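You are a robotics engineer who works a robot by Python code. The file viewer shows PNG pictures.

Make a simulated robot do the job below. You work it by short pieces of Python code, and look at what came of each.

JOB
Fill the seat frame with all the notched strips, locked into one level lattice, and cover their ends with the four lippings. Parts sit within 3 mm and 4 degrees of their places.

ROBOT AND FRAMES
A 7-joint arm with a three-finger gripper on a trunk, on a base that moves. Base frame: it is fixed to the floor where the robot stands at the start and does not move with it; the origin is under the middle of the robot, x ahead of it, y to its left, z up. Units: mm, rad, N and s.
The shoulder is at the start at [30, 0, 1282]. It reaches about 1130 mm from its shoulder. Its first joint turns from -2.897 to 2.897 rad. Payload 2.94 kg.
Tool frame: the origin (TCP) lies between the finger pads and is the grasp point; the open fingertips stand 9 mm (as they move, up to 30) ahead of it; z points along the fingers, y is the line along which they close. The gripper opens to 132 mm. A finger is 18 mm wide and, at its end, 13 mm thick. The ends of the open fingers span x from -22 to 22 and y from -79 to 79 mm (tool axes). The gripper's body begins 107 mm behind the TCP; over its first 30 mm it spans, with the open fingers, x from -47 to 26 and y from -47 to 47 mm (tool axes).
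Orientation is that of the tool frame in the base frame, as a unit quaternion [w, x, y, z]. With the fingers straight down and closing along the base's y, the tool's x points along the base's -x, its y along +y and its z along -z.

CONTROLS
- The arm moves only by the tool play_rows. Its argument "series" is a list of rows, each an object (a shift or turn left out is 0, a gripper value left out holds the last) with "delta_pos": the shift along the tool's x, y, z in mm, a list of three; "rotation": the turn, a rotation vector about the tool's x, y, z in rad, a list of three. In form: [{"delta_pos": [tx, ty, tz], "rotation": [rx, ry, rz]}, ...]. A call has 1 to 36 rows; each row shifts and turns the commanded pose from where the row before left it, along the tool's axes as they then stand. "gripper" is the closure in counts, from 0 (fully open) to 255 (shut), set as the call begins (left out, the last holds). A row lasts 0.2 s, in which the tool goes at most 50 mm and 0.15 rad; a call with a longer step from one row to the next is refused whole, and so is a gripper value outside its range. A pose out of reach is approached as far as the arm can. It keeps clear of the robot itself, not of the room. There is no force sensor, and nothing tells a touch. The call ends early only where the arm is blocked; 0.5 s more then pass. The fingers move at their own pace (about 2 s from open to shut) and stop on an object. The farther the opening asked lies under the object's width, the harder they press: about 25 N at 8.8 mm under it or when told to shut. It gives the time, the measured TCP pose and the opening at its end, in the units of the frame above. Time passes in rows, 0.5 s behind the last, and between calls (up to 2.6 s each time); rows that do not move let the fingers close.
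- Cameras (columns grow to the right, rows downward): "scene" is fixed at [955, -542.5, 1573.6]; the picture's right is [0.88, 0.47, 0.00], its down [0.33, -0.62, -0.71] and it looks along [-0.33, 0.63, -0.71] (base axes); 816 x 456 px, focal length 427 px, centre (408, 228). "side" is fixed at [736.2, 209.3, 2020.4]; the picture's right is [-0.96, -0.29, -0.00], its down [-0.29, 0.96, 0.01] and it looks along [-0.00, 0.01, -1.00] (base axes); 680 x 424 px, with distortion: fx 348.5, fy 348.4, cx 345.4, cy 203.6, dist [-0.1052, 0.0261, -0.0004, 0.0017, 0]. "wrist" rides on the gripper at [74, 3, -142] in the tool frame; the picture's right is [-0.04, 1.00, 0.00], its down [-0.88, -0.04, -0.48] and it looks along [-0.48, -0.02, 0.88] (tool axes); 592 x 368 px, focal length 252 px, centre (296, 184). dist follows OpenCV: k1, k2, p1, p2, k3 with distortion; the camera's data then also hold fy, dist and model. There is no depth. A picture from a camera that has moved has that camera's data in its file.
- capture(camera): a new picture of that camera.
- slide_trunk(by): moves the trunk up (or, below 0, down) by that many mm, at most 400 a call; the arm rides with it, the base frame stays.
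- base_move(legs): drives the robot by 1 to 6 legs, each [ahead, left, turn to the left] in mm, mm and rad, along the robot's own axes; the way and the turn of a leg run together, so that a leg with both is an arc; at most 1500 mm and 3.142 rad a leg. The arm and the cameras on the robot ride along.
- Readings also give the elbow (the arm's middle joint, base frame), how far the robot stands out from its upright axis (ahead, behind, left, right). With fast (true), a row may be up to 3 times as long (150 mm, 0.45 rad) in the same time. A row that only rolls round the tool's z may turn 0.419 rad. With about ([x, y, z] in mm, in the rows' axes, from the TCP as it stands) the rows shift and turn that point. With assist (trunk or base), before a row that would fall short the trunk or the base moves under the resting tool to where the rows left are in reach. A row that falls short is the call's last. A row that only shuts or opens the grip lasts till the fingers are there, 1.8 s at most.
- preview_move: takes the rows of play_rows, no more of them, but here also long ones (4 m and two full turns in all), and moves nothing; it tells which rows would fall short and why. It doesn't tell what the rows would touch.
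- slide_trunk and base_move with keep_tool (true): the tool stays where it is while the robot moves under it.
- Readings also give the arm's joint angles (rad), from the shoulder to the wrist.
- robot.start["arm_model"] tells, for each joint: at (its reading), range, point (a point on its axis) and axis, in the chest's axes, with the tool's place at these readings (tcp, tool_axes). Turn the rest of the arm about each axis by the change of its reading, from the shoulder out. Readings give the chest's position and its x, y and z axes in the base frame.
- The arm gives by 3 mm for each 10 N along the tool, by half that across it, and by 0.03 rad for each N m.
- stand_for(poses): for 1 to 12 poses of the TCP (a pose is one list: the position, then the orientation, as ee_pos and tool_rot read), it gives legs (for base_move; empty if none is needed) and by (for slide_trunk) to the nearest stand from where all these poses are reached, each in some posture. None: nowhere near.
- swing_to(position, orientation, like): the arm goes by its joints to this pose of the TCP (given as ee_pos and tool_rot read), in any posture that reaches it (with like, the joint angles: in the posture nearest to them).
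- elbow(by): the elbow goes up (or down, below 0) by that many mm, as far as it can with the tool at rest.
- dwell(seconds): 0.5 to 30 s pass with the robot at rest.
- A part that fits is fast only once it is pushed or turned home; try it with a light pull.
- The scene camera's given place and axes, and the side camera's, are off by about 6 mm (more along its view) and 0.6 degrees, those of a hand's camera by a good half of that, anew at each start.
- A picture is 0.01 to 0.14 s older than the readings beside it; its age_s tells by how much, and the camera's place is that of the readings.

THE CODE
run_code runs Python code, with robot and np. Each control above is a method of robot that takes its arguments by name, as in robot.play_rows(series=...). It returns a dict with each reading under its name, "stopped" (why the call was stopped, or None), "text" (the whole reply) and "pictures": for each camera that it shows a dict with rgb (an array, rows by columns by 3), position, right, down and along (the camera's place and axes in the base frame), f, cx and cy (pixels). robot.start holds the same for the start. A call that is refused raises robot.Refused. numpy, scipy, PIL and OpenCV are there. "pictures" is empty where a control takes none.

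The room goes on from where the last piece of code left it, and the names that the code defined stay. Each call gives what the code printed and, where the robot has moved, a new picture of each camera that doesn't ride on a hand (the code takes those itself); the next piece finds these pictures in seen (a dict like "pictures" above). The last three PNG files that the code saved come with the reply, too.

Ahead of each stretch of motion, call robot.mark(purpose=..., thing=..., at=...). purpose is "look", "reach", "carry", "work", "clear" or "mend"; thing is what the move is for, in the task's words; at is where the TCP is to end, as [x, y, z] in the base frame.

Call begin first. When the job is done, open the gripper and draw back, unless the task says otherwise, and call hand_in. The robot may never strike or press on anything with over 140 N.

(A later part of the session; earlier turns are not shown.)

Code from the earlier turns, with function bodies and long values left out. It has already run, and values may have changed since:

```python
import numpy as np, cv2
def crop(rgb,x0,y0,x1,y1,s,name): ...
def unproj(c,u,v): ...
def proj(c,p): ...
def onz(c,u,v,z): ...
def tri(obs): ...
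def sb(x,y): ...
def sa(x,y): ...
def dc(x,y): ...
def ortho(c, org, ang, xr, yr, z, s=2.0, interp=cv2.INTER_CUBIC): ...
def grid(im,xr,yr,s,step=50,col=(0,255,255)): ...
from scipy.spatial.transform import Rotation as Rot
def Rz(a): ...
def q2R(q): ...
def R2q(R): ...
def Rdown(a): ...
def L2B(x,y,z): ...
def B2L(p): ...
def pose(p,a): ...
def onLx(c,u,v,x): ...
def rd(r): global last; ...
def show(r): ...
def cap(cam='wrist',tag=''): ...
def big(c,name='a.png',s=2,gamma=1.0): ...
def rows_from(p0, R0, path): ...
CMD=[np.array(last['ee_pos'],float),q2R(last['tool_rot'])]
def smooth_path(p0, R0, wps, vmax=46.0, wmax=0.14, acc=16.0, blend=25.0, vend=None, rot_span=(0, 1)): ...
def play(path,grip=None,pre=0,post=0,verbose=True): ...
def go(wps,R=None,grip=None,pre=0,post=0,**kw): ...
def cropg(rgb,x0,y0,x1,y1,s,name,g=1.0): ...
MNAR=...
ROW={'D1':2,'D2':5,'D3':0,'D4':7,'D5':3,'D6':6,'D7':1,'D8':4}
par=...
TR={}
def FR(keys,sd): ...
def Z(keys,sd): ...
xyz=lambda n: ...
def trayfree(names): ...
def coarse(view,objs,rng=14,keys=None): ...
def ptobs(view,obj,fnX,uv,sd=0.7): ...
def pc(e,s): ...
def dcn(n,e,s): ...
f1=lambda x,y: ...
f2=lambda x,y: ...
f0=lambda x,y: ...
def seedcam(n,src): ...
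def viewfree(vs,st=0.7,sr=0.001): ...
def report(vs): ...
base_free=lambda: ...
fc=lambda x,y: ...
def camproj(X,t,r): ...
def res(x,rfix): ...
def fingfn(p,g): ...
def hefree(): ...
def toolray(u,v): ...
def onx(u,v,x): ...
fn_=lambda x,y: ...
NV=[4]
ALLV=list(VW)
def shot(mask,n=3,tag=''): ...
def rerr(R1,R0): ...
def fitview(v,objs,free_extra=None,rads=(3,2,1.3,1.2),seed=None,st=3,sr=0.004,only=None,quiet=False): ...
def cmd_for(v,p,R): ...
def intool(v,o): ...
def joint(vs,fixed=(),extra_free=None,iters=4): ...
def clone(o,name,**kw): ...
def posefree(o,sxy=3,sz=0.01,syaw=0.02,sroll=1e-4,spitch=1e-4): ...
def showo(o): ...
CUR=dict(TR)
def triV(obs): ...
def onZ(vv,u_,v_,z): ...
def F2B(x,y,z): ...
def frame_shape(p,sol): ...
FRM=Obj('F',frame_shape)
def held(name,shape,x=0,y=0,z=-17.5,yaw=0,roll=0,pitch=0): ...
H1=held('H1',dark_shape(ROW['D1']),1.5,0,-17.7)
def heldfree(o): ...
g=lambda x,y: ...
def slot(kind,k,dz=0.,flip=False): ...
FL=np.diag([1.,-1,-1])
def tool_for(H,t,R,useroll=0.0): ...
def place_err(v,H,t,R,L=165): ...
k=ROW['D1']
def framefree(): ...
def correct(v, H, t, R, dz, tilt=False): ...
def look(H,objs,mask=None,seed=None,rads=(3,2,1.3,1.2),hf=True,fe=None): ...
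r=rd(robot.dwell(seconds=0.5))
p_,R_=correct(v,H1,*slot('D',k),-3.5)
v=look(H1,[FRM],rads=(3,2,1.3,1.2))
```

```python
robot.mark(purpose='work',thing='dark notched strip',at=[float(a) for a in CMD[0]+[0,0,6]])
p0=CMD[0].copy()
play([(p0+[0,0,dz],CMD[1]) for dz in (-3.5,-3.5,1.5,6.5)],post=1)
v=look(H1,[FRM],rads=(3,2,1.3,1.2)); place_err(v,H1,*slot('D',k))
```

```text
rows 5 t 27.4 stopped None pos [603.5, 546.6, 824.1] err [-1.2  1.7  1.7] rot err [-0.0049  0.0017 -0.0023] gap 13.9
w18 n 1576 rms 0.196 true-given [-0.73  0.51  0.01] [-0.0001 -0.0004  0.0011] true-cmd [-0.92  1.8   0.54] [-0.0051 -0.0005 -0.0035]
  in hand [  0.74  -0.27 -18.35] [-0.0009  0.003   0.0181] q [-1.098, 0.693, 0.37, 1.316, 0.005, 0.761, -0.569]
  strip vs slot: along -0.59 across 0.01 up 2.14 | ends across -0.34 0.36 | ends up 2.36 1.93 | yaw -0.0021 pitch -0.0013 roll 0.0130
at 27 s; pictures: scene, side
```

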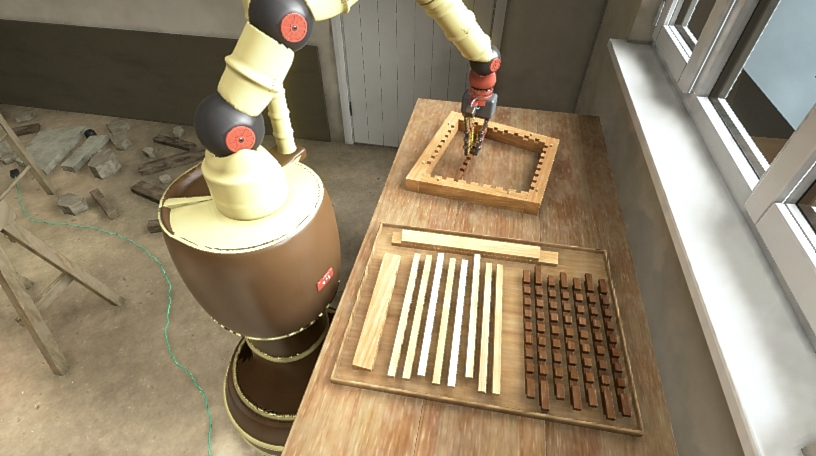

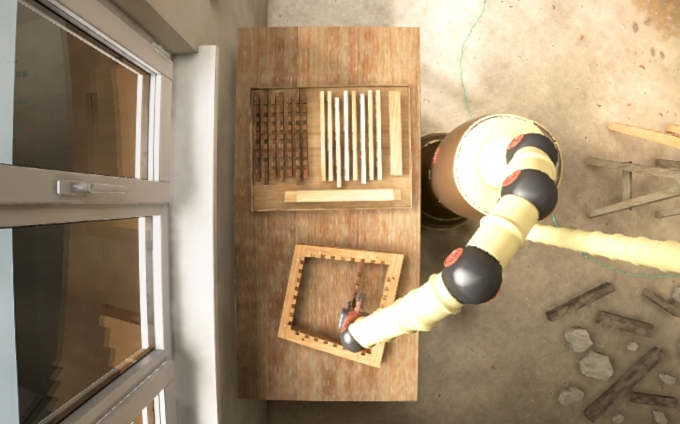

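```python
p_,R_=correct(v,H1,*slot('D',k),-1.8)
play([(CMD[0]+(p_-CMD[0])*s,CMD[1]) for s in (0.6,1.0)])
v=look(H1,[FRM],rads=(3,2,1.3,1.2)); place_err(v,H1,*slot('D',k)); vFlast=v
PLACED={}
def placed(name,kind,k,d=(0,0,0),flip=False):
    o=Obj('in'+name,dark_shape(k) if kind=='D' else pale_shape,parent=FRM); n=o.name
    par.update({n+'.x':K8[k]*par['pp'] if kind=='D' else 0.,n+'.y':0. if kind=='D' else K8[k]*par['dp'],n+'.z':-0.2,n+'.yaw':-np.pi/2 if kind=='D' else 0.,n+'.roll':0.,n+'.pitch':0.})
    PLACED[name]=o; return o
placed('D1','D',k); CUR.pop('D1')
vT=ALLV[4]
def to_tray(n,side=0.9,hover=9.,grip=220,mask=None,lift=70,pre=1,thing='dark notched strip',rel=0.):
    t,R=CUR[n].pose(Dflt(par)); yaw=par[CUR[n].name+'.yaw']
    p_,R_=cmd_for(vT,t+R@[0,-side,0]+[0,0,30+hover],Rdown(yaw))
    robot.mark(purpose='reach',thing=thing,at=[float(a) for a in p_-[0,0,hover+12]])
    p0=CMD[0].copy()
    return go([np.r_[p0[:2],p0[2]+lift],p_+[0,0,55],p_],R_,grip=grip,pre=pre,post=1,blend=[35,40],acc=14,vend=9,rot_span=(0.08,0.85))
robot.mark(purpose='clear',thing='dark notched strip',at=[float(a) for a in CMD[0]])
play([],grip=220,pre=1)
to_tray('D2',pre=0)
v=look(None,list(CUR.values()),MNAR,seed=vT,rads=(4,3,2,1.3,1.2),fe={**posefree(CUR['D2']),**posefree(CUR['P8'])}); print(intool(v,CUR['D2']))
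overlay(par,v,list(CUR.values()),'a.png')
```

```text
strip vs slot: along -0.59 across 0.01 up 2.14 | ends across -0.34 0.36 | ends up 2.36 1.93 | yaw -0.0021 pitch -0.0013 roll 0.0130
rows 2 t 27.9 stopped None pos [603.8, 544.5, 820.3] err [-1.   0.2  1.8] rot err [-0.0049  0.0017 -0.0023] gap 13.9
w19 n 1578 rms 0.198 true-given [0.94 0.89 0.5 ] [-0.0014 -0.0008  0.0001] true-cmd [-0.94  1.79  2.29] [-0.0048 -0.0009 -0.0039]
  in hand [  0.76  -0.27 -18.31] [-0.0007  0.0035  0.0176] q [-1.096, 0.695, 0.374, 1.316, 0.007, 0.756, -0.571]
  strip vs slot: along 0.03 across -0.01 up -0.02 | ends across -0.40 0.38 | ends up 0.09 -0.12 | yaw -0.0024 pitch -0.0006 roll 0.0129
rows 1 t 28.9 stopped None pos [604.8, 545.0, 819.9] err [0.  0.7 1.4] rot err [-0.0036  0.0032 -0.0023] gap 18.4
rows 20 t 33.2 stopped None pos [941.0, 24.9, 822.5] err [-1.5  0.1 -0.7] rot err [ 0.0004  0.0039 -0.0016] gap 18.4
w20 n 5149 rms 0.143 true-given [ 0.07  1.54 -0.31] [-0.0003 -0.0011 -0.0024] true-cmd [-1.25  0.38  1.42] [-0.0014  0.0011 -0.0007]
(array([  1.5534141 ,   3.95652607, -40.55867535]), array([0.00123726, 0.00165067, 0.00348274]))
at 33 s; pictures: scene, side, a.png
```

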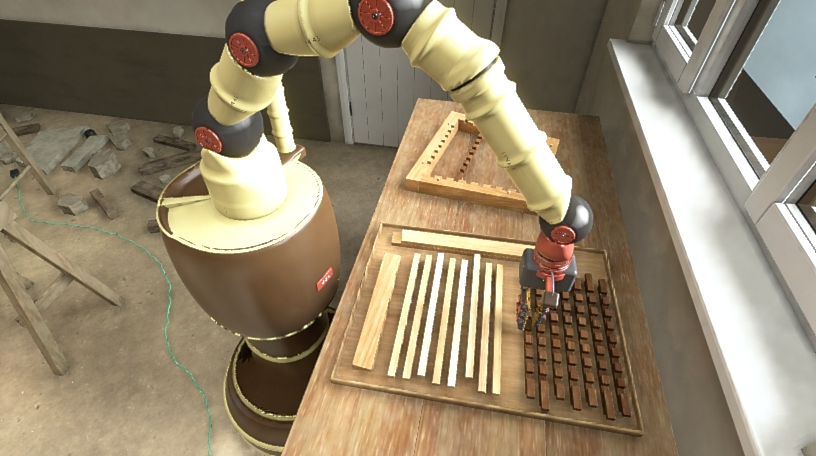

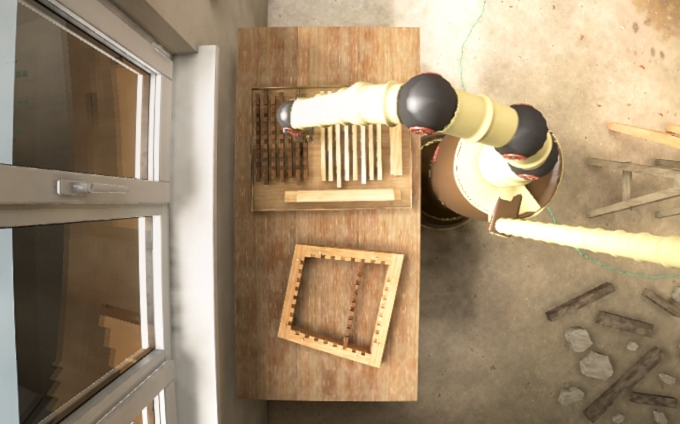

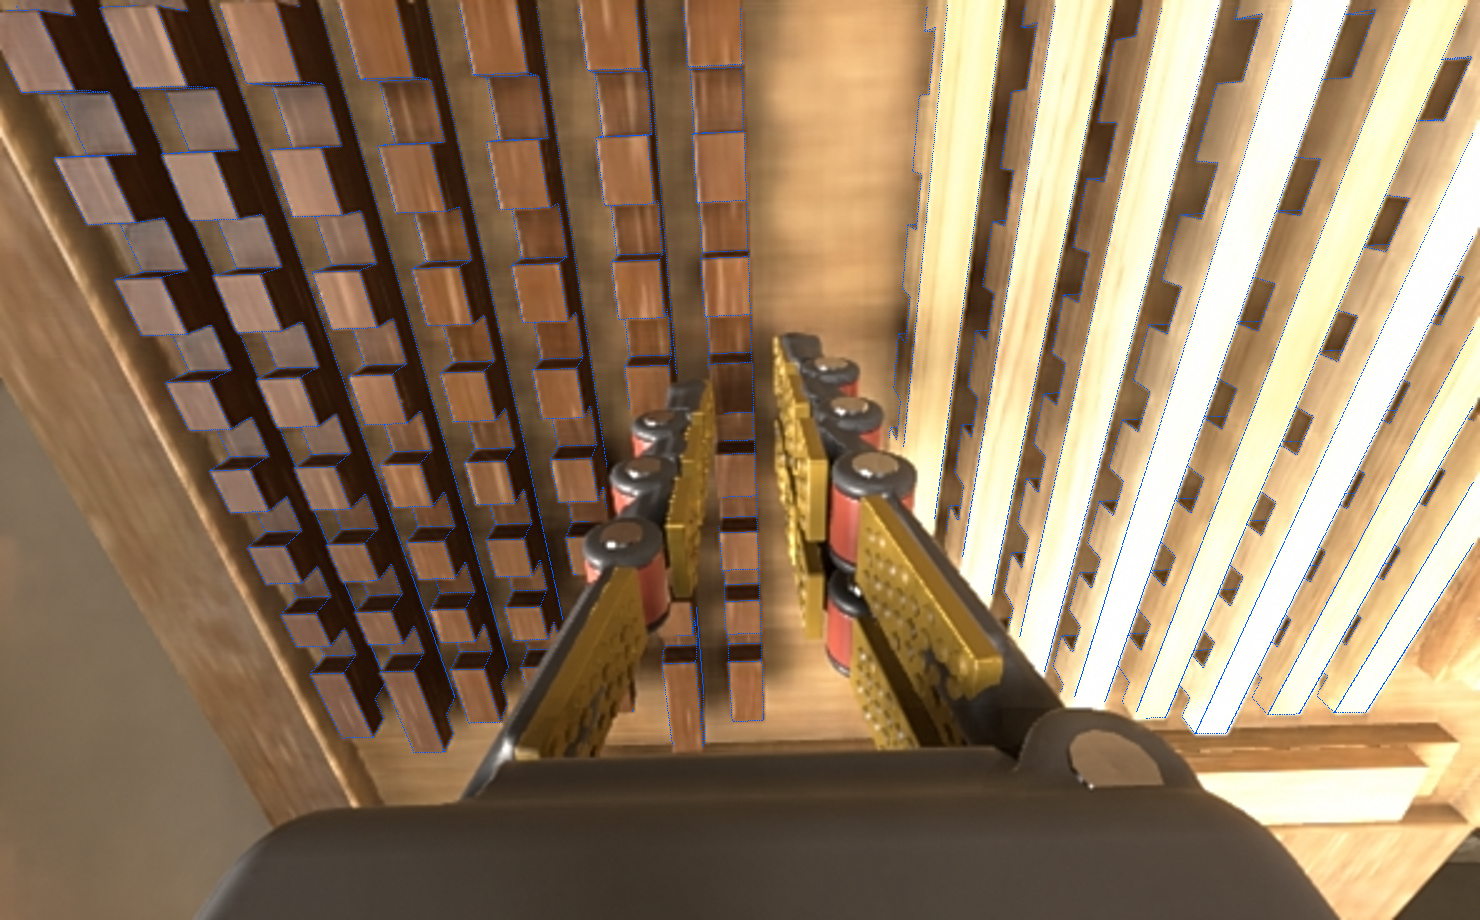

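```python
def pick_pose(v,o,side,depth,dx=0.):
    t,R=o.pose(Dflt(par)); pt,Rt=v.tool(Dflt(par))
    des=t+R@[dx,-side,0]+[0,0,30-depth]
    _,e=intool(v,o)
    return v.cmd[0]+(des-pt),Rz(e[0])@v.cmd[1]
p_,R_=pick_pose(v,CUR['D2'],1.0,-2.5)
play([(CMD[0]+(p_-CMD[0])*np.array([a,a,b]),R_) for a,b in ((0.7,0.4),(1,1))],post=1)
v=look(None,list(CUR.values()),MNAR,rads=(3,2,1.3,1.2)); print(intool(v,CUR['D2']))
```

```text
rows 3 t 34.3 stopped None pos [944.2, 25.3, 815.7] err [-1.5  1.1  0.6] rot err [ 0.0004  0.0039 -0.0028] gap 18.4
w21 n 5017 rms 0.142 true-given [ 1.32  0.17 -0.04] [-0.0004 -0.0005 -0.0004] true-cmd [-0.24  1.13  1.45] [-0.0012  0.0002 -0.0019]
(array([  0.33219913,  -0.11129613, -32.5294888 ]), array([0.00121189, 0.00179222, 0.00259348]))
at 34 s; pictures: scene, side
```

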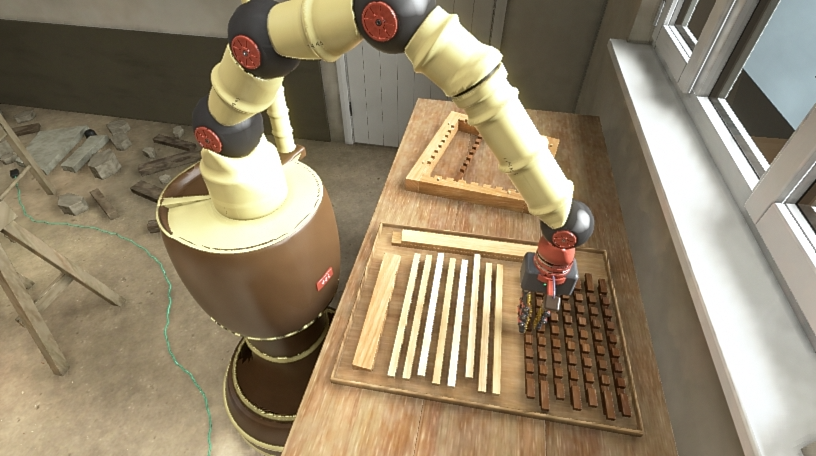

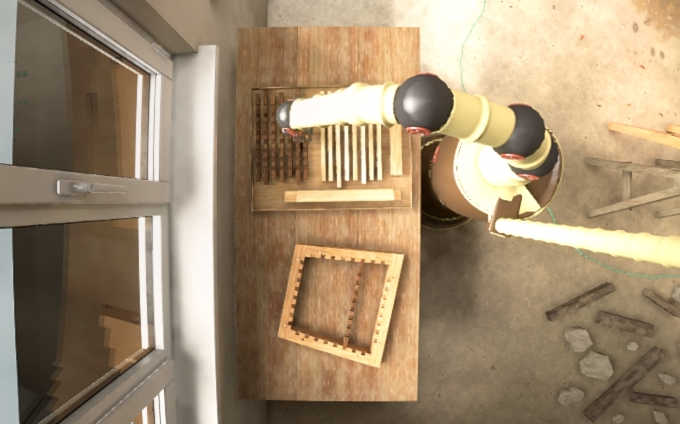

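```python
def descend_grip(v,o,s0=1.0,s1=3.8,depth=13.,dx=0.):
    pa,R_=pick_pose(v,o,s0,0.5,dx); pb,_=pick_pose(v,o,s0+0.25*(s1-s0),4.5,dx); pc_,_=pick_pose(v,o,s0+0.7*(s1-s0),(4.5+depth)/2+0.5,dx); pd,_=pick_pose(v,o,s1,depth,dx)
    R_=R_ if abs(rerr(R_,CMD[1])[2])>0.004 else CMD[1]
    play([(pa,R_),(pb,R_),(pc_,R_),(pd,R_)])
descend_grip(v,CUR['D2'])
CUR['D2']=clone(CUR['D2'],'D2b'); d=L2B(-1.5,0,0); par['D2b.x']+=d[0]; par['D2b.y']+=d[1]
CUR['D3']=clone(CUR['D3'],'D3a')
v=look(None,list(CUR.values()),MNAR,rads=(4,3,3,2,1.3,1.2),fe={**posefree(CUR['D2'],3,1,0.02,0.1),**posefree(CUR['D3'],3,1,0.02,0.1)}); print(intool(v,CUR['D2']))
showo(CUR['D2']);showo(CUR['D3']);showo(TR['D3'])
overlay(par,v,list(CUR.values()),'a.png')
```

```text
rows 4 t 35.5 stopped None pos [941.3, 21.7, 801.3] err [-0.7 -0.9  1.7] rot err [ 0.0004  0.0039 -0.0028] gap 18.4
w22 n 5139 rms 0.159 true-given [-0.98  0.38  0.06] [-0.0008 -0.0005 -0.0006] true-cmd [-0.5   0.54  2.92] [-0.0012  0.001  -0.0019]
(array([ -0.50055152,   1.90916434, -18.56570301]), array([ 0.00011291,  0.00153939, -0.02312398]))
D2b L [ 9.0441e+02 -2.6844e+02 -1.0000e-01] yaw -71.39 roll -1.52 pitch 0.00
D3a L [ 9.3402e+02 -2.6840e+02  1.5000e-01] yaw -71.67 roll -0.60 pitch -0.00
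D3 L [ 932.99 -268.33    0.  ] yaw -71.76 roll 0.00 pitch 0.00
at 35 s; pictures: scene, side, a.png
```

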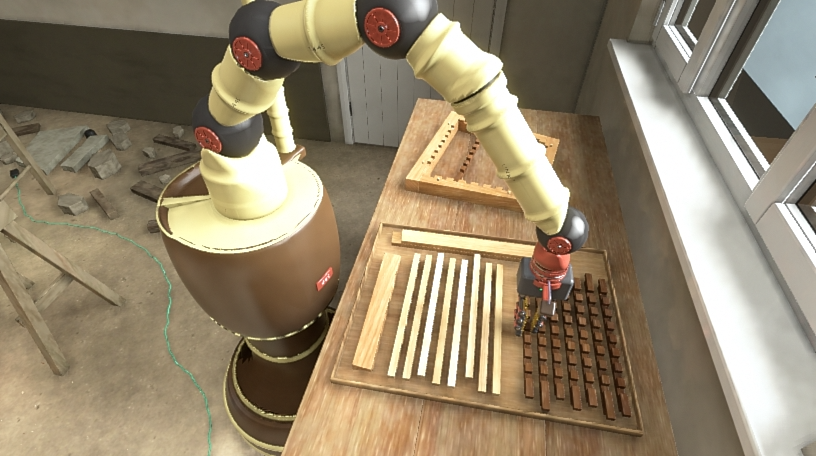

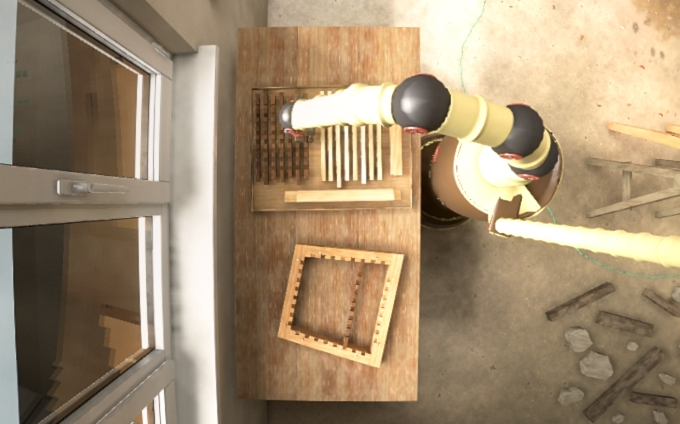

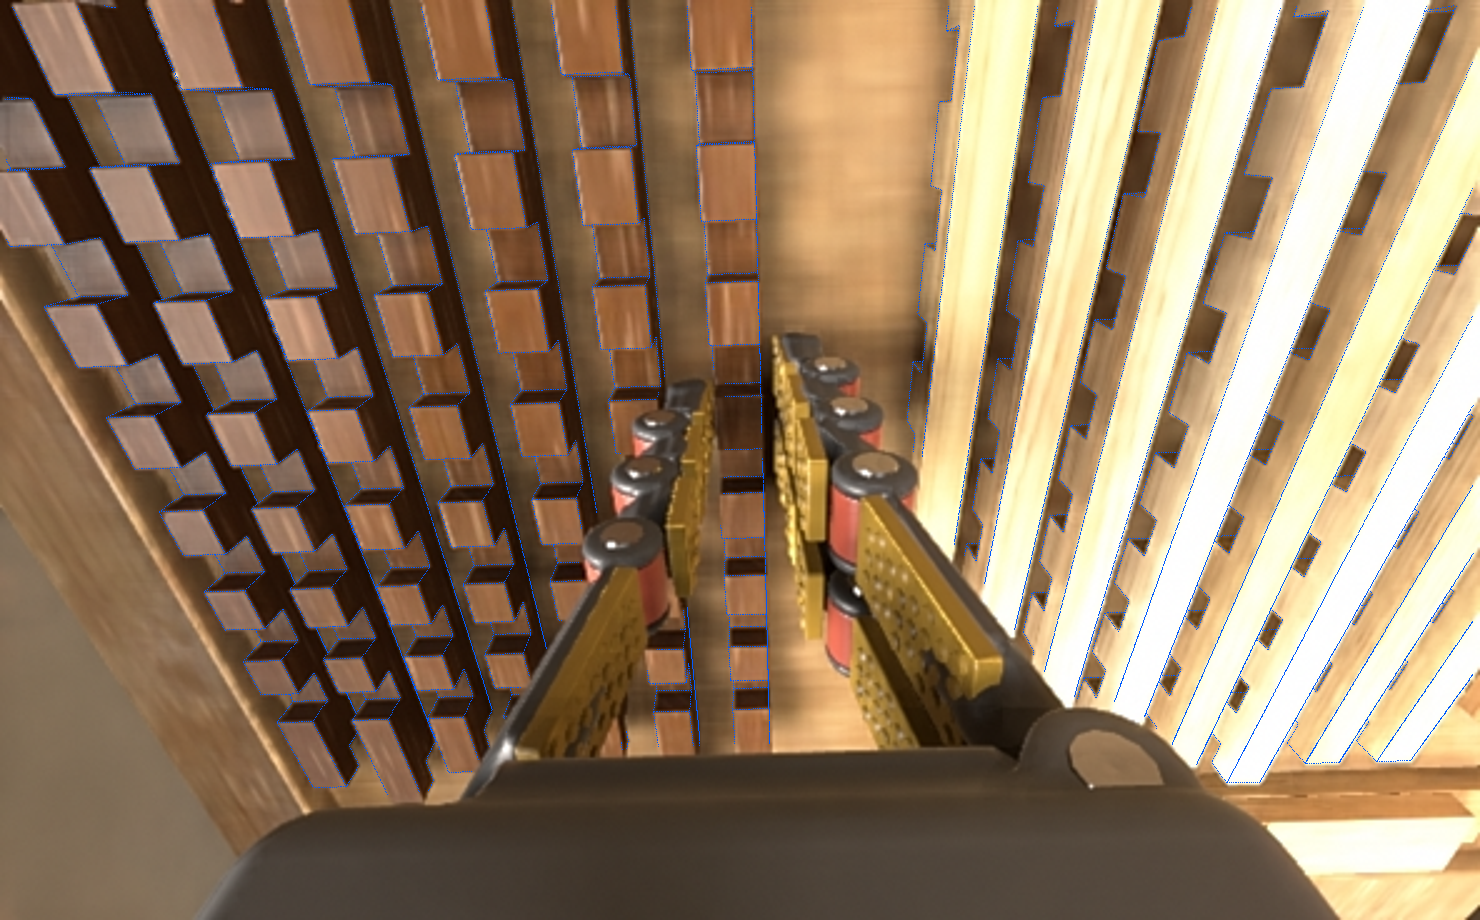

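```python
byname=lambda n:[u for u in ALLV if u.name==n][0]
vFree=byname('w15'); vT=byname('w21')
def carry(n,kind,k,vpick,up=24.,flip=False,thing='dark notched strip',lift=75,Hinit=None):
    a,e=intool(vpick,CUR[n])
    H=held('H'+n,CUR[n].shape,a[0],-0.27,a[2],-0.001,0.0,0.002)
    p_,R_=cmd_for(vFree,*tool_for(H,*slot(kind,k,up,flip)))
    robot.mark(purpose='carry',thing=thing,at=[float(x) for x in p_-[0,0,up]])
    play([],grip=255,pre=1)
    p0=CMD[0].copy(); zc=max(p0[2]+lift,p_[2]+35)
    go([np.r_[p0[:2],zc],np.r_[p_[:2],zc],p_],R_,post=2,blend=[40,30],acc=14,vend=7,rot_span=(0.1,0.8))
    CUR.pop(n); return H
def fobjs(): return [FRM]+list(PLACED.values())
k=ROW['D2']; H=carry('D2','D',k,v)
v=look(H,fobjs(),seed=vFree,rads=(4,3,2,1.3,1.2),fe=posefree(PLACED['D1'],0.6,0.3,0.003)); place_err(v,H,*slot('D',k))
print({a:round(par['inD1.'+a],4) for a in ('x','y','z','yaw')},K8[2]*par['pp'])
overlay(par,v,fobjs()+[H],'a.png')
```

```text
rows 1 t 36.4 stopped None pos [941.0, 22.2, 800.6] err [-1.  -0.4  1. ] rot err [-0.0013  0.0051 -0.0028] gap 13.9
rows 21 t 40.7 stopped None pos [707.4, 554.7, 845.1] err [-1.3  1.3  0.7] rot err [-0.0052 -0.0014 -0.0017] gap 13.9
w23 n 1958 rms 0.278 true-given [ 1.2  -0.59 -1.26] [0.0002 0.0023 0.0008] true-cmd [ 0.16  1.97 -0.26] [-0.0036 -0.0003 -0.0013]
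  in hand [  0.1   -0.25 -18.26] [-0.0011  0.0032  0.0188] q [-0.977, 0.796, 0.326, 1.105, 0.0, 0.908, -0.688]
  strip vs slot: along 0.33 across 0.51 up 23.38 | ends across 0.63 0.40 | ends up 23.03 23.73 | yaw 0.0007 pitch 0.0021 roll 0.0177
{'x': -52.1187, 'y': 0.0797, 'z': -0.2735, 'yaw': -1.5722} -52.51488154579829
at 41 s; pictures: scene, side, a.png
```

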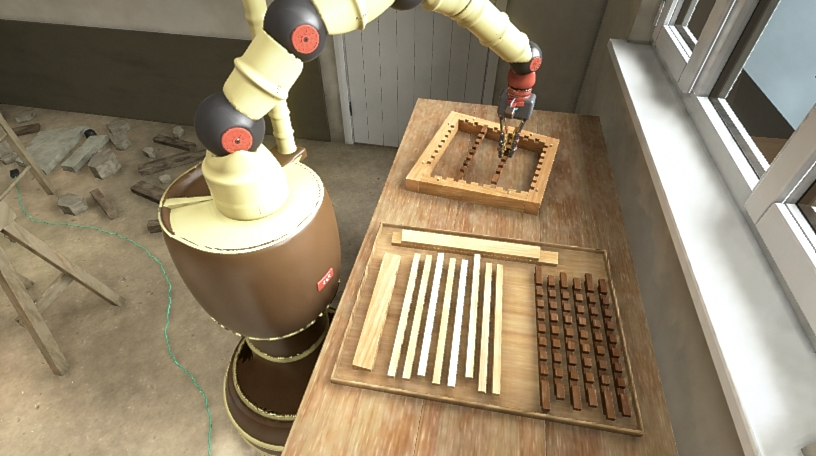

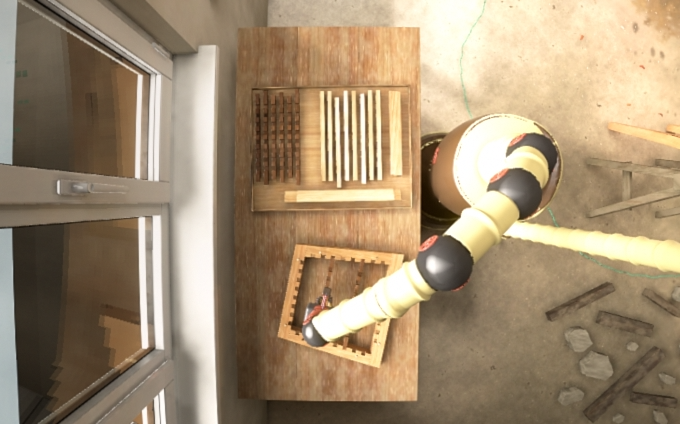

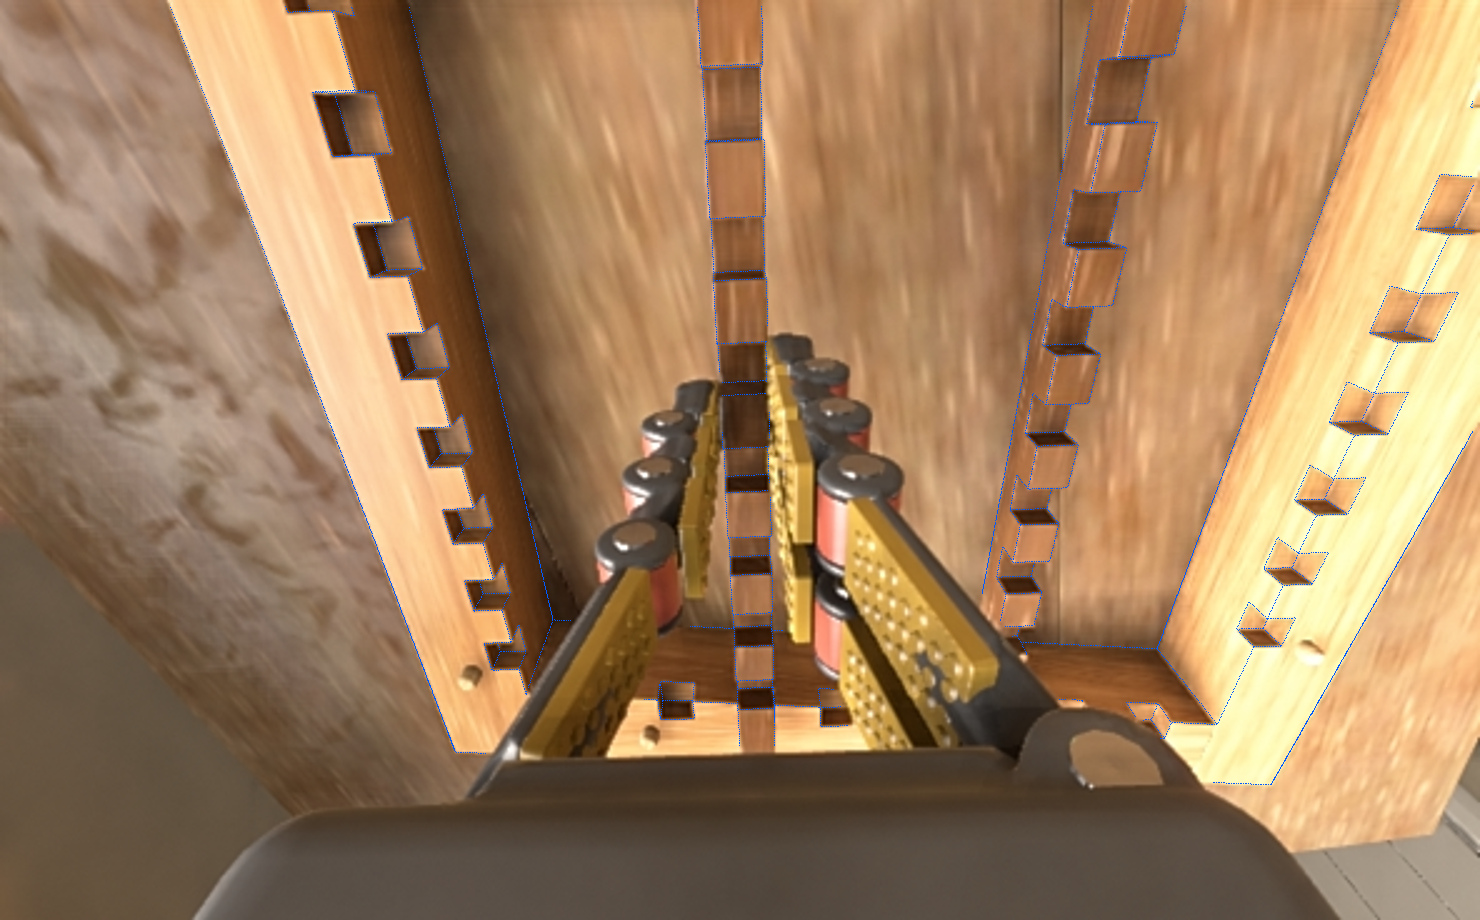

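```python
def perr(v,H,t,R,zref=-10.,L=160):
    a,B=H.pose(Dflt(par),v); a=a+B@[0,0,zref]; d=R.T@(a-t)-[0,0,zref]; e=Rot.from_matrix(R.T@B).as_rotvec(); return d,e,np.array([d[1]+L*e[2],d[1]-L*e[2]])
def lower(v,H,t,R,up,fr=((0.8,0.15),(1,0.55),(1,1)),post=1,yawmin=0.0012,gain=1.0,zref=-10.,off=(0,0)):
    d,e,ends=perr(v,H,t,R,zref); dp=R@np.array([gain*(off[0]-d[0]),gain*(off[1]-d[1]),up-d[2]])
    R_=Rz(-e[2])@v.cmd[1] if abs(e[2])>yawmin else v.cmd[1]
    p0=v.cmd[0]
    return play([(p0+dp*np.array([a,a,b]),R_) for a,b in fr],post=post)
def status(v,H,t,R,zref=-10.):
    d,e,ends=perr(v,H,t,R,zref); print('  >> along %.2f across %.2f up %.2f ends %s endsup %s yaw %.4f roll %.4f'%(d[0],d[1],d[2],ends.round(2),np.round([d[2]-160*e[1],d[2]+160*e[1]],2),e[2],e[0])); return d,e,ends
sl_=slot('D',k)
lower(v,H,*sl_,12.0); v=look(H,fobjs()); d,e,ends=status(v,H,*sl_)
if np.abs(ends).max()<0.75 and abs(d[0])<0.9:
    lower(v,H,*sl_,-2.0,fr=((0.8,0.1),(1,0.3),(1,0.65),(1,1)),yawmin=0.003); v=look(H,fobjs()); d,e,ends=status(v,H,*sl_)
```

```text
rows 4 t 41.7 stopped None pos [707.6, 554.8, 832.9] err [-0.4  1.2 -0.1] rot err [-0.0052 -0.0014 -0.0017] gap 13.9
w24 n 2007 rms 0.286 true-given [ 0.9  -0.2  -0.73] [-0.0008  0.0013  0.0013] true-cmd [-0.44  1.11  0.21] [-0.0053  0.0005 -0.0014]
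  in hand [  0.1   -0.3  -18.25] [-0.0011  0.003   0.0224] q [-0.977, 0.808, 0.333, 1.103, 0.0, 0.894, -0.686]
  >> along 0.85 across -0.71 up 12.48 ends [-0.62 -0.81] endsup [12.44 12.52] yaw 0.0006 roll 0.0203
at 42 s; pictures: scene, side
```

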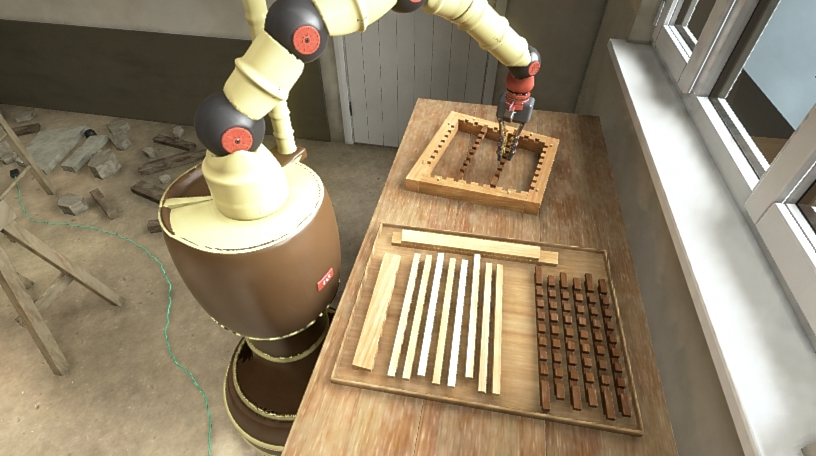

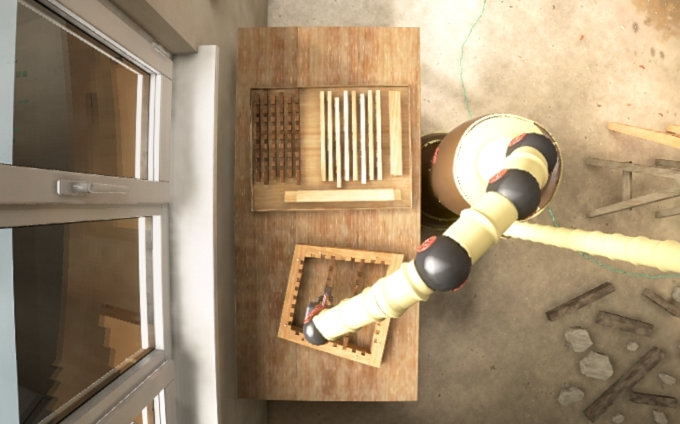

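```python
lower(v,H,*sl_,10.9,fr=((0.7,0.4),(1,1))); v=look(H,fobjs()); d,e,ends=status(v,H,*sl_)
if np.abs(ends).max()<0.65 and abs(d[0])<0.8:
    lower(v,H,*sl_,-2.0,fr=((0.8,0.1),(1,0.3),(1,0.65),(1,1)),yawmin=0.003); v=look(H,fobjs()); d,e,ends=status(v,H,*sl_)
```

```text
rows 3 t 42.5 stopped None pos [706.9, 555.6, 831.4] err [-1.7  1.1 -0. ] rot err [-0.0052 -0.0014 -0.0017] gap 13.9
w25 n 2023 rms 0.281 true-given [ 0.11  0.67 -1.46] [0.0013 0.0031 0.0014] true-cmd [-0.56  1.32  0.23] [-0.005   0.0001 -0.001 ]
  in hand [  0.11  -0.3  -18.26] [-0.001   0.003   0.0204] q [-0.979, 0.813, 0.332, 1.1, 0.0, 0.894, -0.686]
  >> along -0.22 across -0.12 up 10.90 ends [ 0.05 -0.29] endsup [10.8 11. ] yaw 0.0011 roll 0.0187
rows 5 t 43.6 stopped None pos [708.0, 555.8, 819.8] err [-0.8  1.5  1.3] rot err [-0.0037 -0.0028 -0.0017] gap 13.9
w26 n 2031 rms 0.270 true-given [ 0.55  0.42 -1.27] [-0.0005  0.0021  0.0011] true-cmd [-0.31  1.29  1.78] [-0.0031 -0.0009 -0.002 ]
  in hand [  0.14  -0.25 -18.17] [-0.0023  0.0023  0.0116] q [-0.977, 0.826, 0.337, 1.094, 0.0, 0.878, -0.686]
  >> along 0.04 across 0.24 up -0.36 ends [0.06 0.43] endsup [-0.62 -0.11] yaw -0.0012 roll 0.0112
at 44 s; pictures: scene, side
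```

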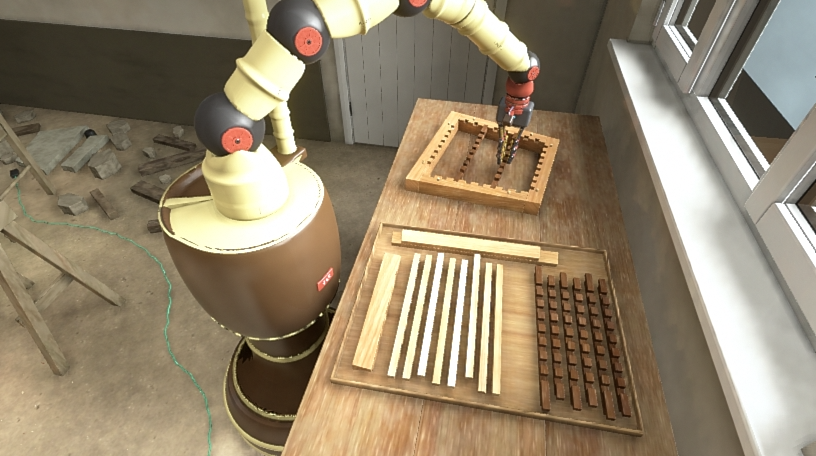

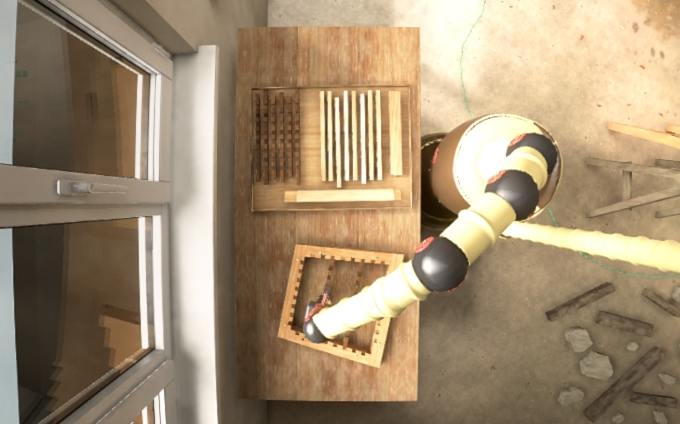

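```python
def radial(p): d=np.r_[np.asarray(p)[:2]-[300,-60],0]; return d/np.linalg.norm(d)
def nudge(n,dx=0.):
    o=CUR[n]; CUR[n]=clone(o,n+'_%d'%NV[0]); d=L2B(dx,0,0); par[CUR[n].name+'.x']+=d[0]; par[CUR[n].name+'.y']+=d[1]; return CUR[n]
def to_tray(n,side=1.0,hover=4.5,lift=70,thing='dark notched strip',grip=None,Rh=None,dx=0.):
    t,R=CUR[n].pose(Dflt(par)); yaw=par[CUR[n].name+'.yaw']
    p_,R_=cmd_for(vT,t+R@[dx,-side,0]+[0,0,30+hover],Rdown(yaw))
    robot.mark(purpose='reach',thing=thing,at=[float(a) for a in p_-[0,0,hover+12]])
    p0=CMD[0].copy(); zc=max(p0[2]+lift,p_[2]+60)
    return go([np.r_[p0[:2],zc],np.r_[p_[:2],zc-10],p_],R_,grip=grip,post=2,blend=[35,40],acc=14,vend=7,rot_span=(0.08,0.8))
def release(thing='dark notched strip',g=221):
    robot.mark(purpose='clear',thing=thing,at=[float(a) for a in CMD[0]]); return play([],grip=g,pre=1)
def fetch(n,nb,s0=1.0,s1=3.8,depth=13.5,thing='dark notched strip'):
    global vT
    to_tray(n,side=s0,thing=thing)
    fe={**posefree(nudge(n))}
    if nb: fe.update(posefree(nudge(nb)))
    v=look(None,list(CUR.values()),MNAR,seed=vT,rads=(4,3,2,1.3,1.2),fe=fe); a,e=intool(v,CUR[n]); print('  hover',a.round(2),e.round(4))
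    if abs(a[1]-s0)>1.0 or a[2]>-31:
        p_,R_=pick_pose(v,CUR[n],s0,-2.0)
        play([(CMD[0]+(p_-CMD[0])*np.array([a_,a_,b]),R_) for a_,b in ((0.7,0.4),(1,1))],post=1)
        v=look(None,list(CUR.values()),MNAR,rads=(3,2,1.3,1.2)); a,e=intool(v,CUR[n]); print('  hover2',a.round(2),e.round(4))
    vT=v
    descend_grip(v,CUR[n],s0,s1,depth)
    fe={**posefree(nudge(n,-1.5*np.sign(s1) if abs(s1)>2.5 else 0),3,0.5,0.02,0.1)}
    if nb: fe.update(posefree(nudge(nb),3,0.5,0.02,0.1))
    v=look(None,list(CUR.values()),MNAR,rads=(4,3,3,2,1.3,1.2),fe=fe); a,e=intool(v,CUR[n]); print('  astride',a.round(2),e.round(4))
    if nb:
        showo(CUR[nb]); par[CUR[nb].name+'.roll']=0.; par[CUR[nb].name+'.z']=0.
    return v,a,e
vFree=byname('w25'); placed('D2','D',k); release()
v,a,e=fetch('D3','D4')
overlay(par,v,list(CUR.values()),'a.png',s=2)
```

```text
rows 1 t 44.4 stopped None pos [707.9, 553.3, 818.4] err [-0.9 -1.  -0.1] rot err [-0.0052 -0.0014 -0.0017] gap 17.5
rows 21 t 48.7 stopped None pos [972.0, 31.6, 818.7] err [ 1.5 -0.3  1.5] rot err [-0.0029  0.0014 -0.0008] gap 17.5
w27 n 4171 rms 0.151 true-given [0.04 0.34 0.19] [-0.0006 -0.0003 -0.0002] true-cmd [ 2.27 -0.14  2.48] [-0.0033 -0.0026  0.0008]
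  hover [ -2.1   -0.82 -35.54] [-0.0013  0.0028 -0.0126]
rows 3 t 49.4 stopped None pos [968.5, 34.9, 814.7] err [0.3 1.7 1. ] rot err [-0.0029  0.0014  0.002 ] gap 17.5
w28 n 4212 rms 0.158 true-given [0.19 0.15 1.18] [-0.001   0.0008  0.0005] true-cmd [1.78 0.95 2.46] [-0.0036 -0.0039  0.0022]
  hover2 [  1.07   1.02 -32.  ] [-0.0015  0.0036 -0.0136]
rows 4 t 50.6 stopped None pos [963.8, 30.5, 799.0] err [-2.3 -0.7  0.7] rot err [-0.0029  0.0014  0.002 ] gap 17.5
w29 n 4451 rms 0.162 true-given [-0.22  0.33  0.95] [0.0012 0.0002 0.0017] true-cmd [-2.07  0.27  1.28] [-0.0033 -0.003   0.0021]
  astride [  0.42   3.65 -15.42] [ 0.0224  0.003  -0.0024]
D4_29 L [ 9.6212e+02 -2.6828e+02  1.4000e-01] yaw -71.76 roll -0.52 pitch 0.00
at 51 s; pictures: scene, side, a.png
```

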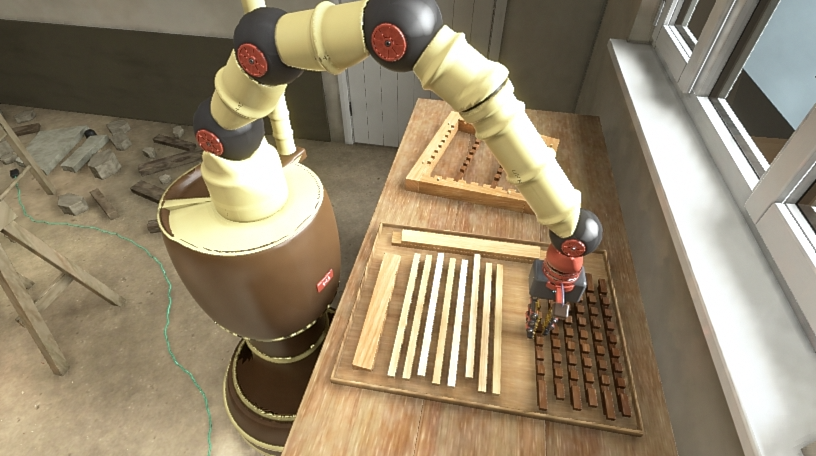

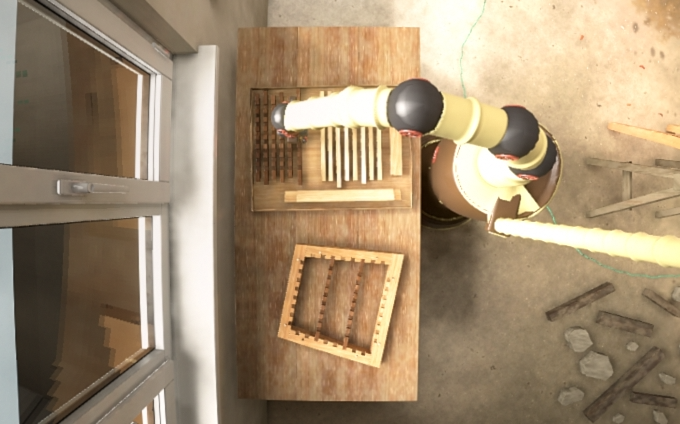

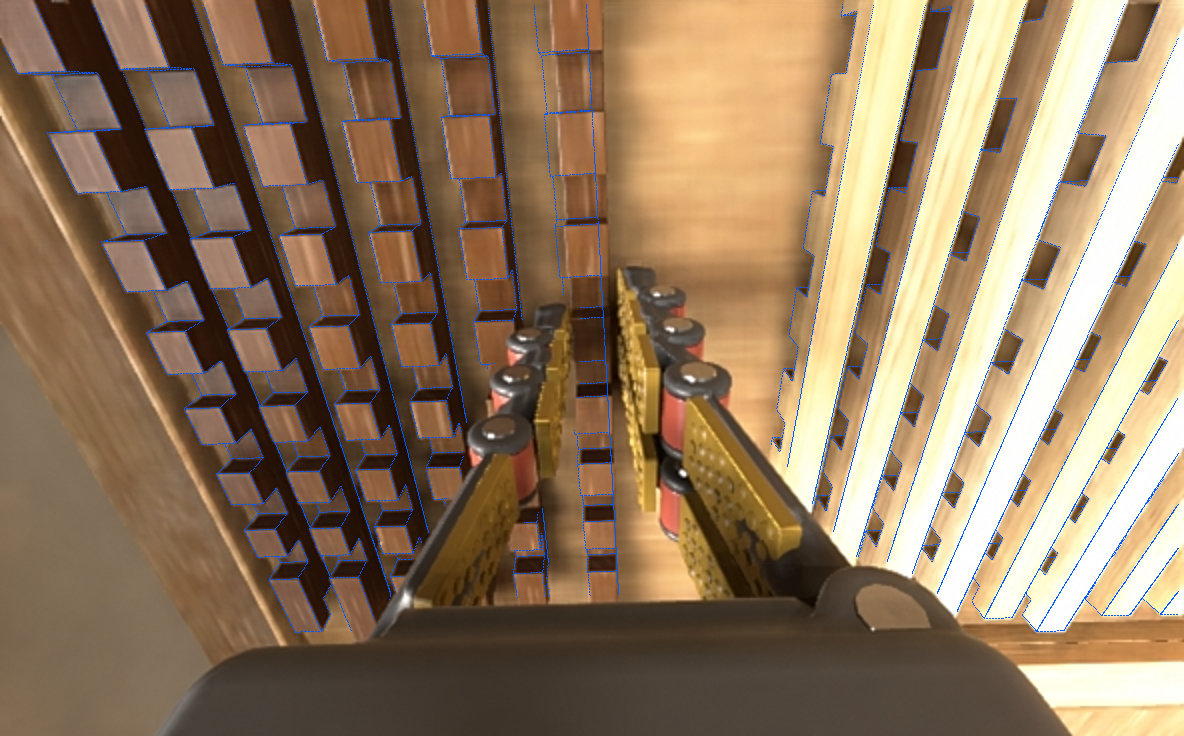

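```python
def seed_in_tool(v,o,y):
    a,e=intool(v,o); pt,Rt=v.tool(Dflt(par)); w=pt+(Rt@FL)@np.array([a[0],y,a[2]]); par[o.name+'.x'],par[o.name+'.y']=w[0],w[1]; par[o.name+'.yaw']=np.arctan2(Rt[1,0],Rt[0,0])
seed_in_tool(v,CUR['D3'],1.5)
fitview(v,list(CUR.values()),posefree(CUR['D3'],3,0.5,0.02,0.1),rads=(3,2,1.3,1.2)); print(intool(v,CUR['D3']))
k=ROW['D3']; H=carry('D3','D',k,v); sl_=slot('D',k)
def pfree(): 
    f={}
    for o in PLACED.values(): f.update(posefree(o,0.5,0.2,0.002))
    return f
v=look(H,fobjs(),seed=vFree,rads=(4,3,2,1.3,1.2),fe=pfree()); d,e,ends=status(v,H,*sl_)
for o in PLACED.values(): print(o.name,[round(par[o.name+'.'+a],4) for a in ('x','y','z','yaw')])
overlay(par,v,fobjs()+[H],'a.png',s=2)
```

```text
w29 n 4314 rms 0.159 true-given [-0.22  0.33  0.95] [0.0012 0.0002 0.0018] true-cmd [-2.06  0.27  1.28] [-0.0033 -0.003   0.0022]
(array([  0.52082193,   1.87196514, -15.35960793]), array([ 0.00076573,  0.00302278, -0.06228863]))
rows 1 t 51.6 stopped None pos [964.0, 30.8, 799.1] err [-2.1 -0.4  0.8] rot err [-0.0029  0.0014  0.002 ] gap 14.0
rows 23 t 56.3 stopped None pos [533.1, 538.6, 840.8] err [-1.6  0.9 -0.8] rot err [-0.0015 -0.0011  0.0035] gap 14.0
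w30 n 1984 rms 0.213 true-given [ 0.    0.88 -0.12] [ 0.0016 -0.     -0.0001] true-cmd [-2.29  1.15 -0.15] [ 0.0003 -0.0043  0.0014]
  in hand [  0.69  -0.19 -15.41] [-0.0019  0.0026  0.0056] q [-1.192, 0.541, 0.487, 1.381, -0.002, 0.723, -0.473]
  >> along 0.04 across -1.47 up 23.57 ends [-1.22 -1.73] endsup [22.71 24.44] yaw 0.0016 roll 0.0105
inD1 [-52.2225, 0.0226, -0.2189, -1.5706]
inD2 [52.4023, -0.1169, -0.165, -1.5707]
at 56 s; pictures: scene, side, a.png
```

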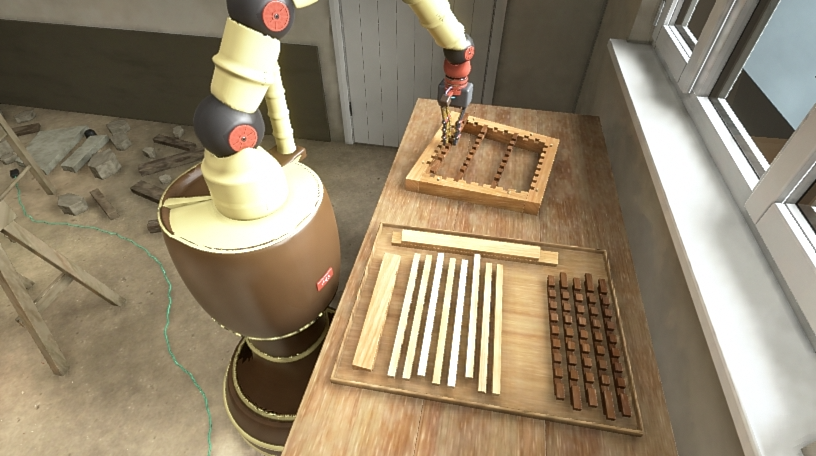

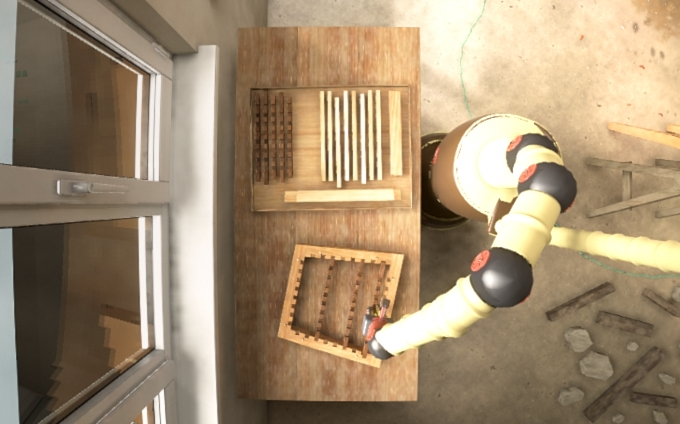

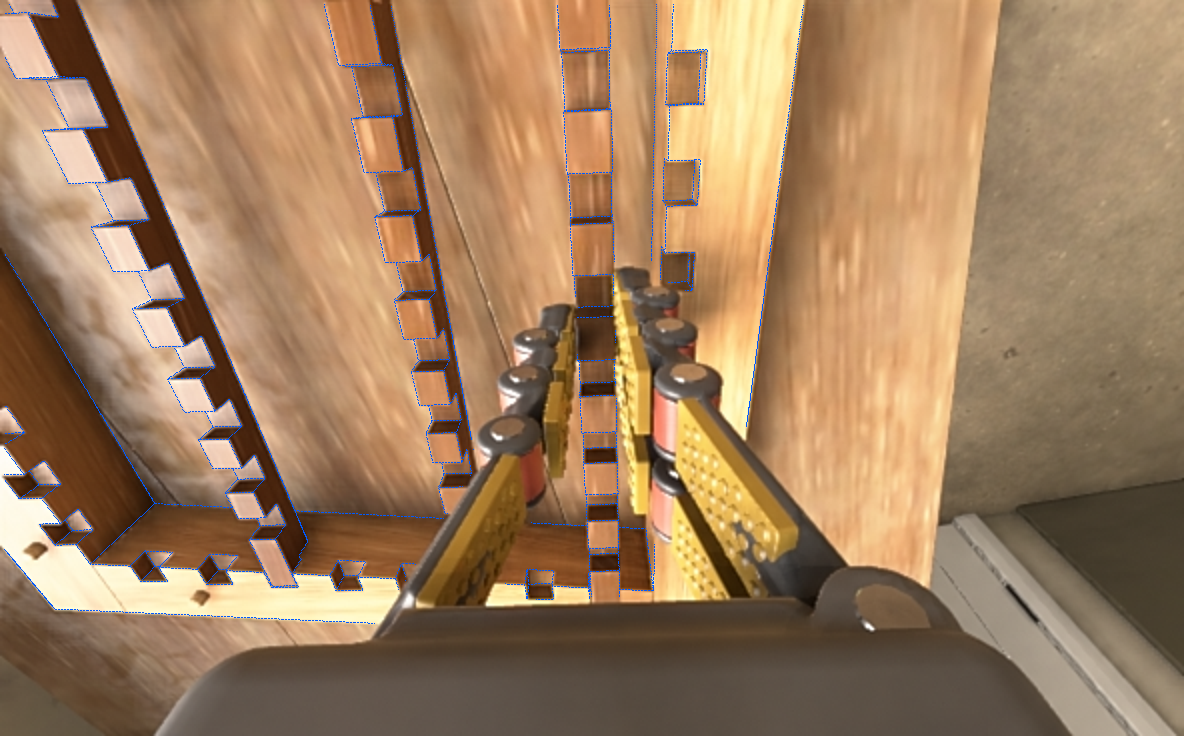

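```python
def insert(v,H,sl_,tol=0.55,tola=0.7):
    global vFree
    lower(v,H,*sl_,12.6); v=look(H,fobjs()); d,e,ends=status(v,H,*sl_)
    for i in range(3):
        if np.abs(ends).max()<tol and abs(d[0])<tola: break
        lower(v,H,*sl_,max(d[2]-1.0,11.0),fr=((0.7,0.4),(1,1)),gain=0.9); v=look(H,fobjs(),rads=(2,1.3,1.2)); d,e,ends=status(v,H,*sl_)
    if not(np.abs(ends).max()<tol+0.15 and abs(d[0])<tola+0.15): print('NOT IN LINE'); return v,False
    vFree=v
    lower(v,H,*sl_,-2.0,fr=((0.7,0.1),(0.8,0.3),(0.8,0.65),(0.8,1)),yawmin=0.003); v=look(H,fobjs(),rads=(4,3,2,1.3,1.2)); d,e,ends=status(v,H,*sl_)
    return v,(d[2]<0.5 and abs(e[1])<0.006 and abs(d[0])<0.55)
v,ok=insert(v,H,sl_); print(ok)
```

```text
rows 4 t 57.4 stopped None pos [534.7, 539.0, 828.6] err [-1.4  1.1 -2.1] rot err [-0.0015 -0.0011  0.0052] gap 14.0
w31 n 1973 rms 0.210 true-given [-1.31  1.   -1.24] [-0.0009  0.0005 -0.0004] true-cmd [-1.73  1.36 -1.21] [-0.001  -0.0041  0.003 ]
  in hand [  0.72  -0.19 -15.31] [-0.0021  0.0018  0.0036] q [-1.19, 0.559, 0.494, 1.372, -0.002, 0.709, -0.475]
  >> along -0.09 across 0.54 up 11.64 ends [0.75 0.33] endsup [11.1  12.18] yaw 0.0013 roll 0.0082
rows 3 t 58.1 stopped None pos [534.7, 539.2, 828.7] err [-0.9  1.5 -1.3] rot err [-0.0015 -0.0011  0.0065] gap 14.0
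w32 n 1987 rms 0.211 true-given [-1.3   0.85 -0.84] [-0.0005  0.0003 -0.0005] true-cmd [-1.23  1.47 -0.15] [-0.0004 -0.0044  0.0042]
  in hand [  0.72  -0.2  -15.31] [-0.0021  0.0018  0.004 ] q [-1.19, 0.559, 0.492, 1.372, -0.002, 0.709, -0.475]
  >> along -0.08 across 0.58 up 12.06 ends [0.76 0.39] endsup [11.43 12.69] yaw 0.0012 roll 0.0089
rows 3 t 58.8 stopped None pos [533.7, 538.4, 829.3] err [-1.4  0.8  0.3] rot err [-0.0015 -0.0011  0.0065] gap 14.0
w33 n 1964 rms 0.212 true-given [-0.63  0.78 -0.13] [ 0.0006  0.001  -0.0009] true-cmd [-1.17  0.6   0.9 ] [-0.0001 -0.0045  0.0042]
  in hand [  0.71  -0.19 -15.35] [-0.0023  0.0021  0.0051] q [-1.19, 0.557, 0.494, 1.374, -0.002, 0.707, -0.475]
  >> along 0.84 across 0.04 up 12.08 ends [ 0.2  -0.12] endsup [11.36 12.79] yaw 0.0010 roll 0.0100
rows 3 t 59.6 stopped None pos [532.8, 540.8, 829.7] err [-2.2  2.4  1.7] rot err [-0.0015 -0.0011  0.0065] gap 14.0
w34 n 1967 rms 0.225 true-given [ 0.66  0.03 -1.41] [-0.0003 -0.0007 -0.002 ] true-cmd [-1.5   1.6   0.38] [-0.0017 -0.0042  0.0037]
  in hand [  0.72  -0.19 -15.32] [-0.0024  0.0019  0.0047] q [-1.192, 0.562, 0.492, 1.37, -0.002, 0.707, -0.473]
  >> along -0.89 across -0.24 up 10.58 ends [-0.16 -0.31] endsup [10.13 11.02] yaw 0.0005 roll 0.0093
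NOT IN LINE
False
at 60 s; pictures: scene, side
```

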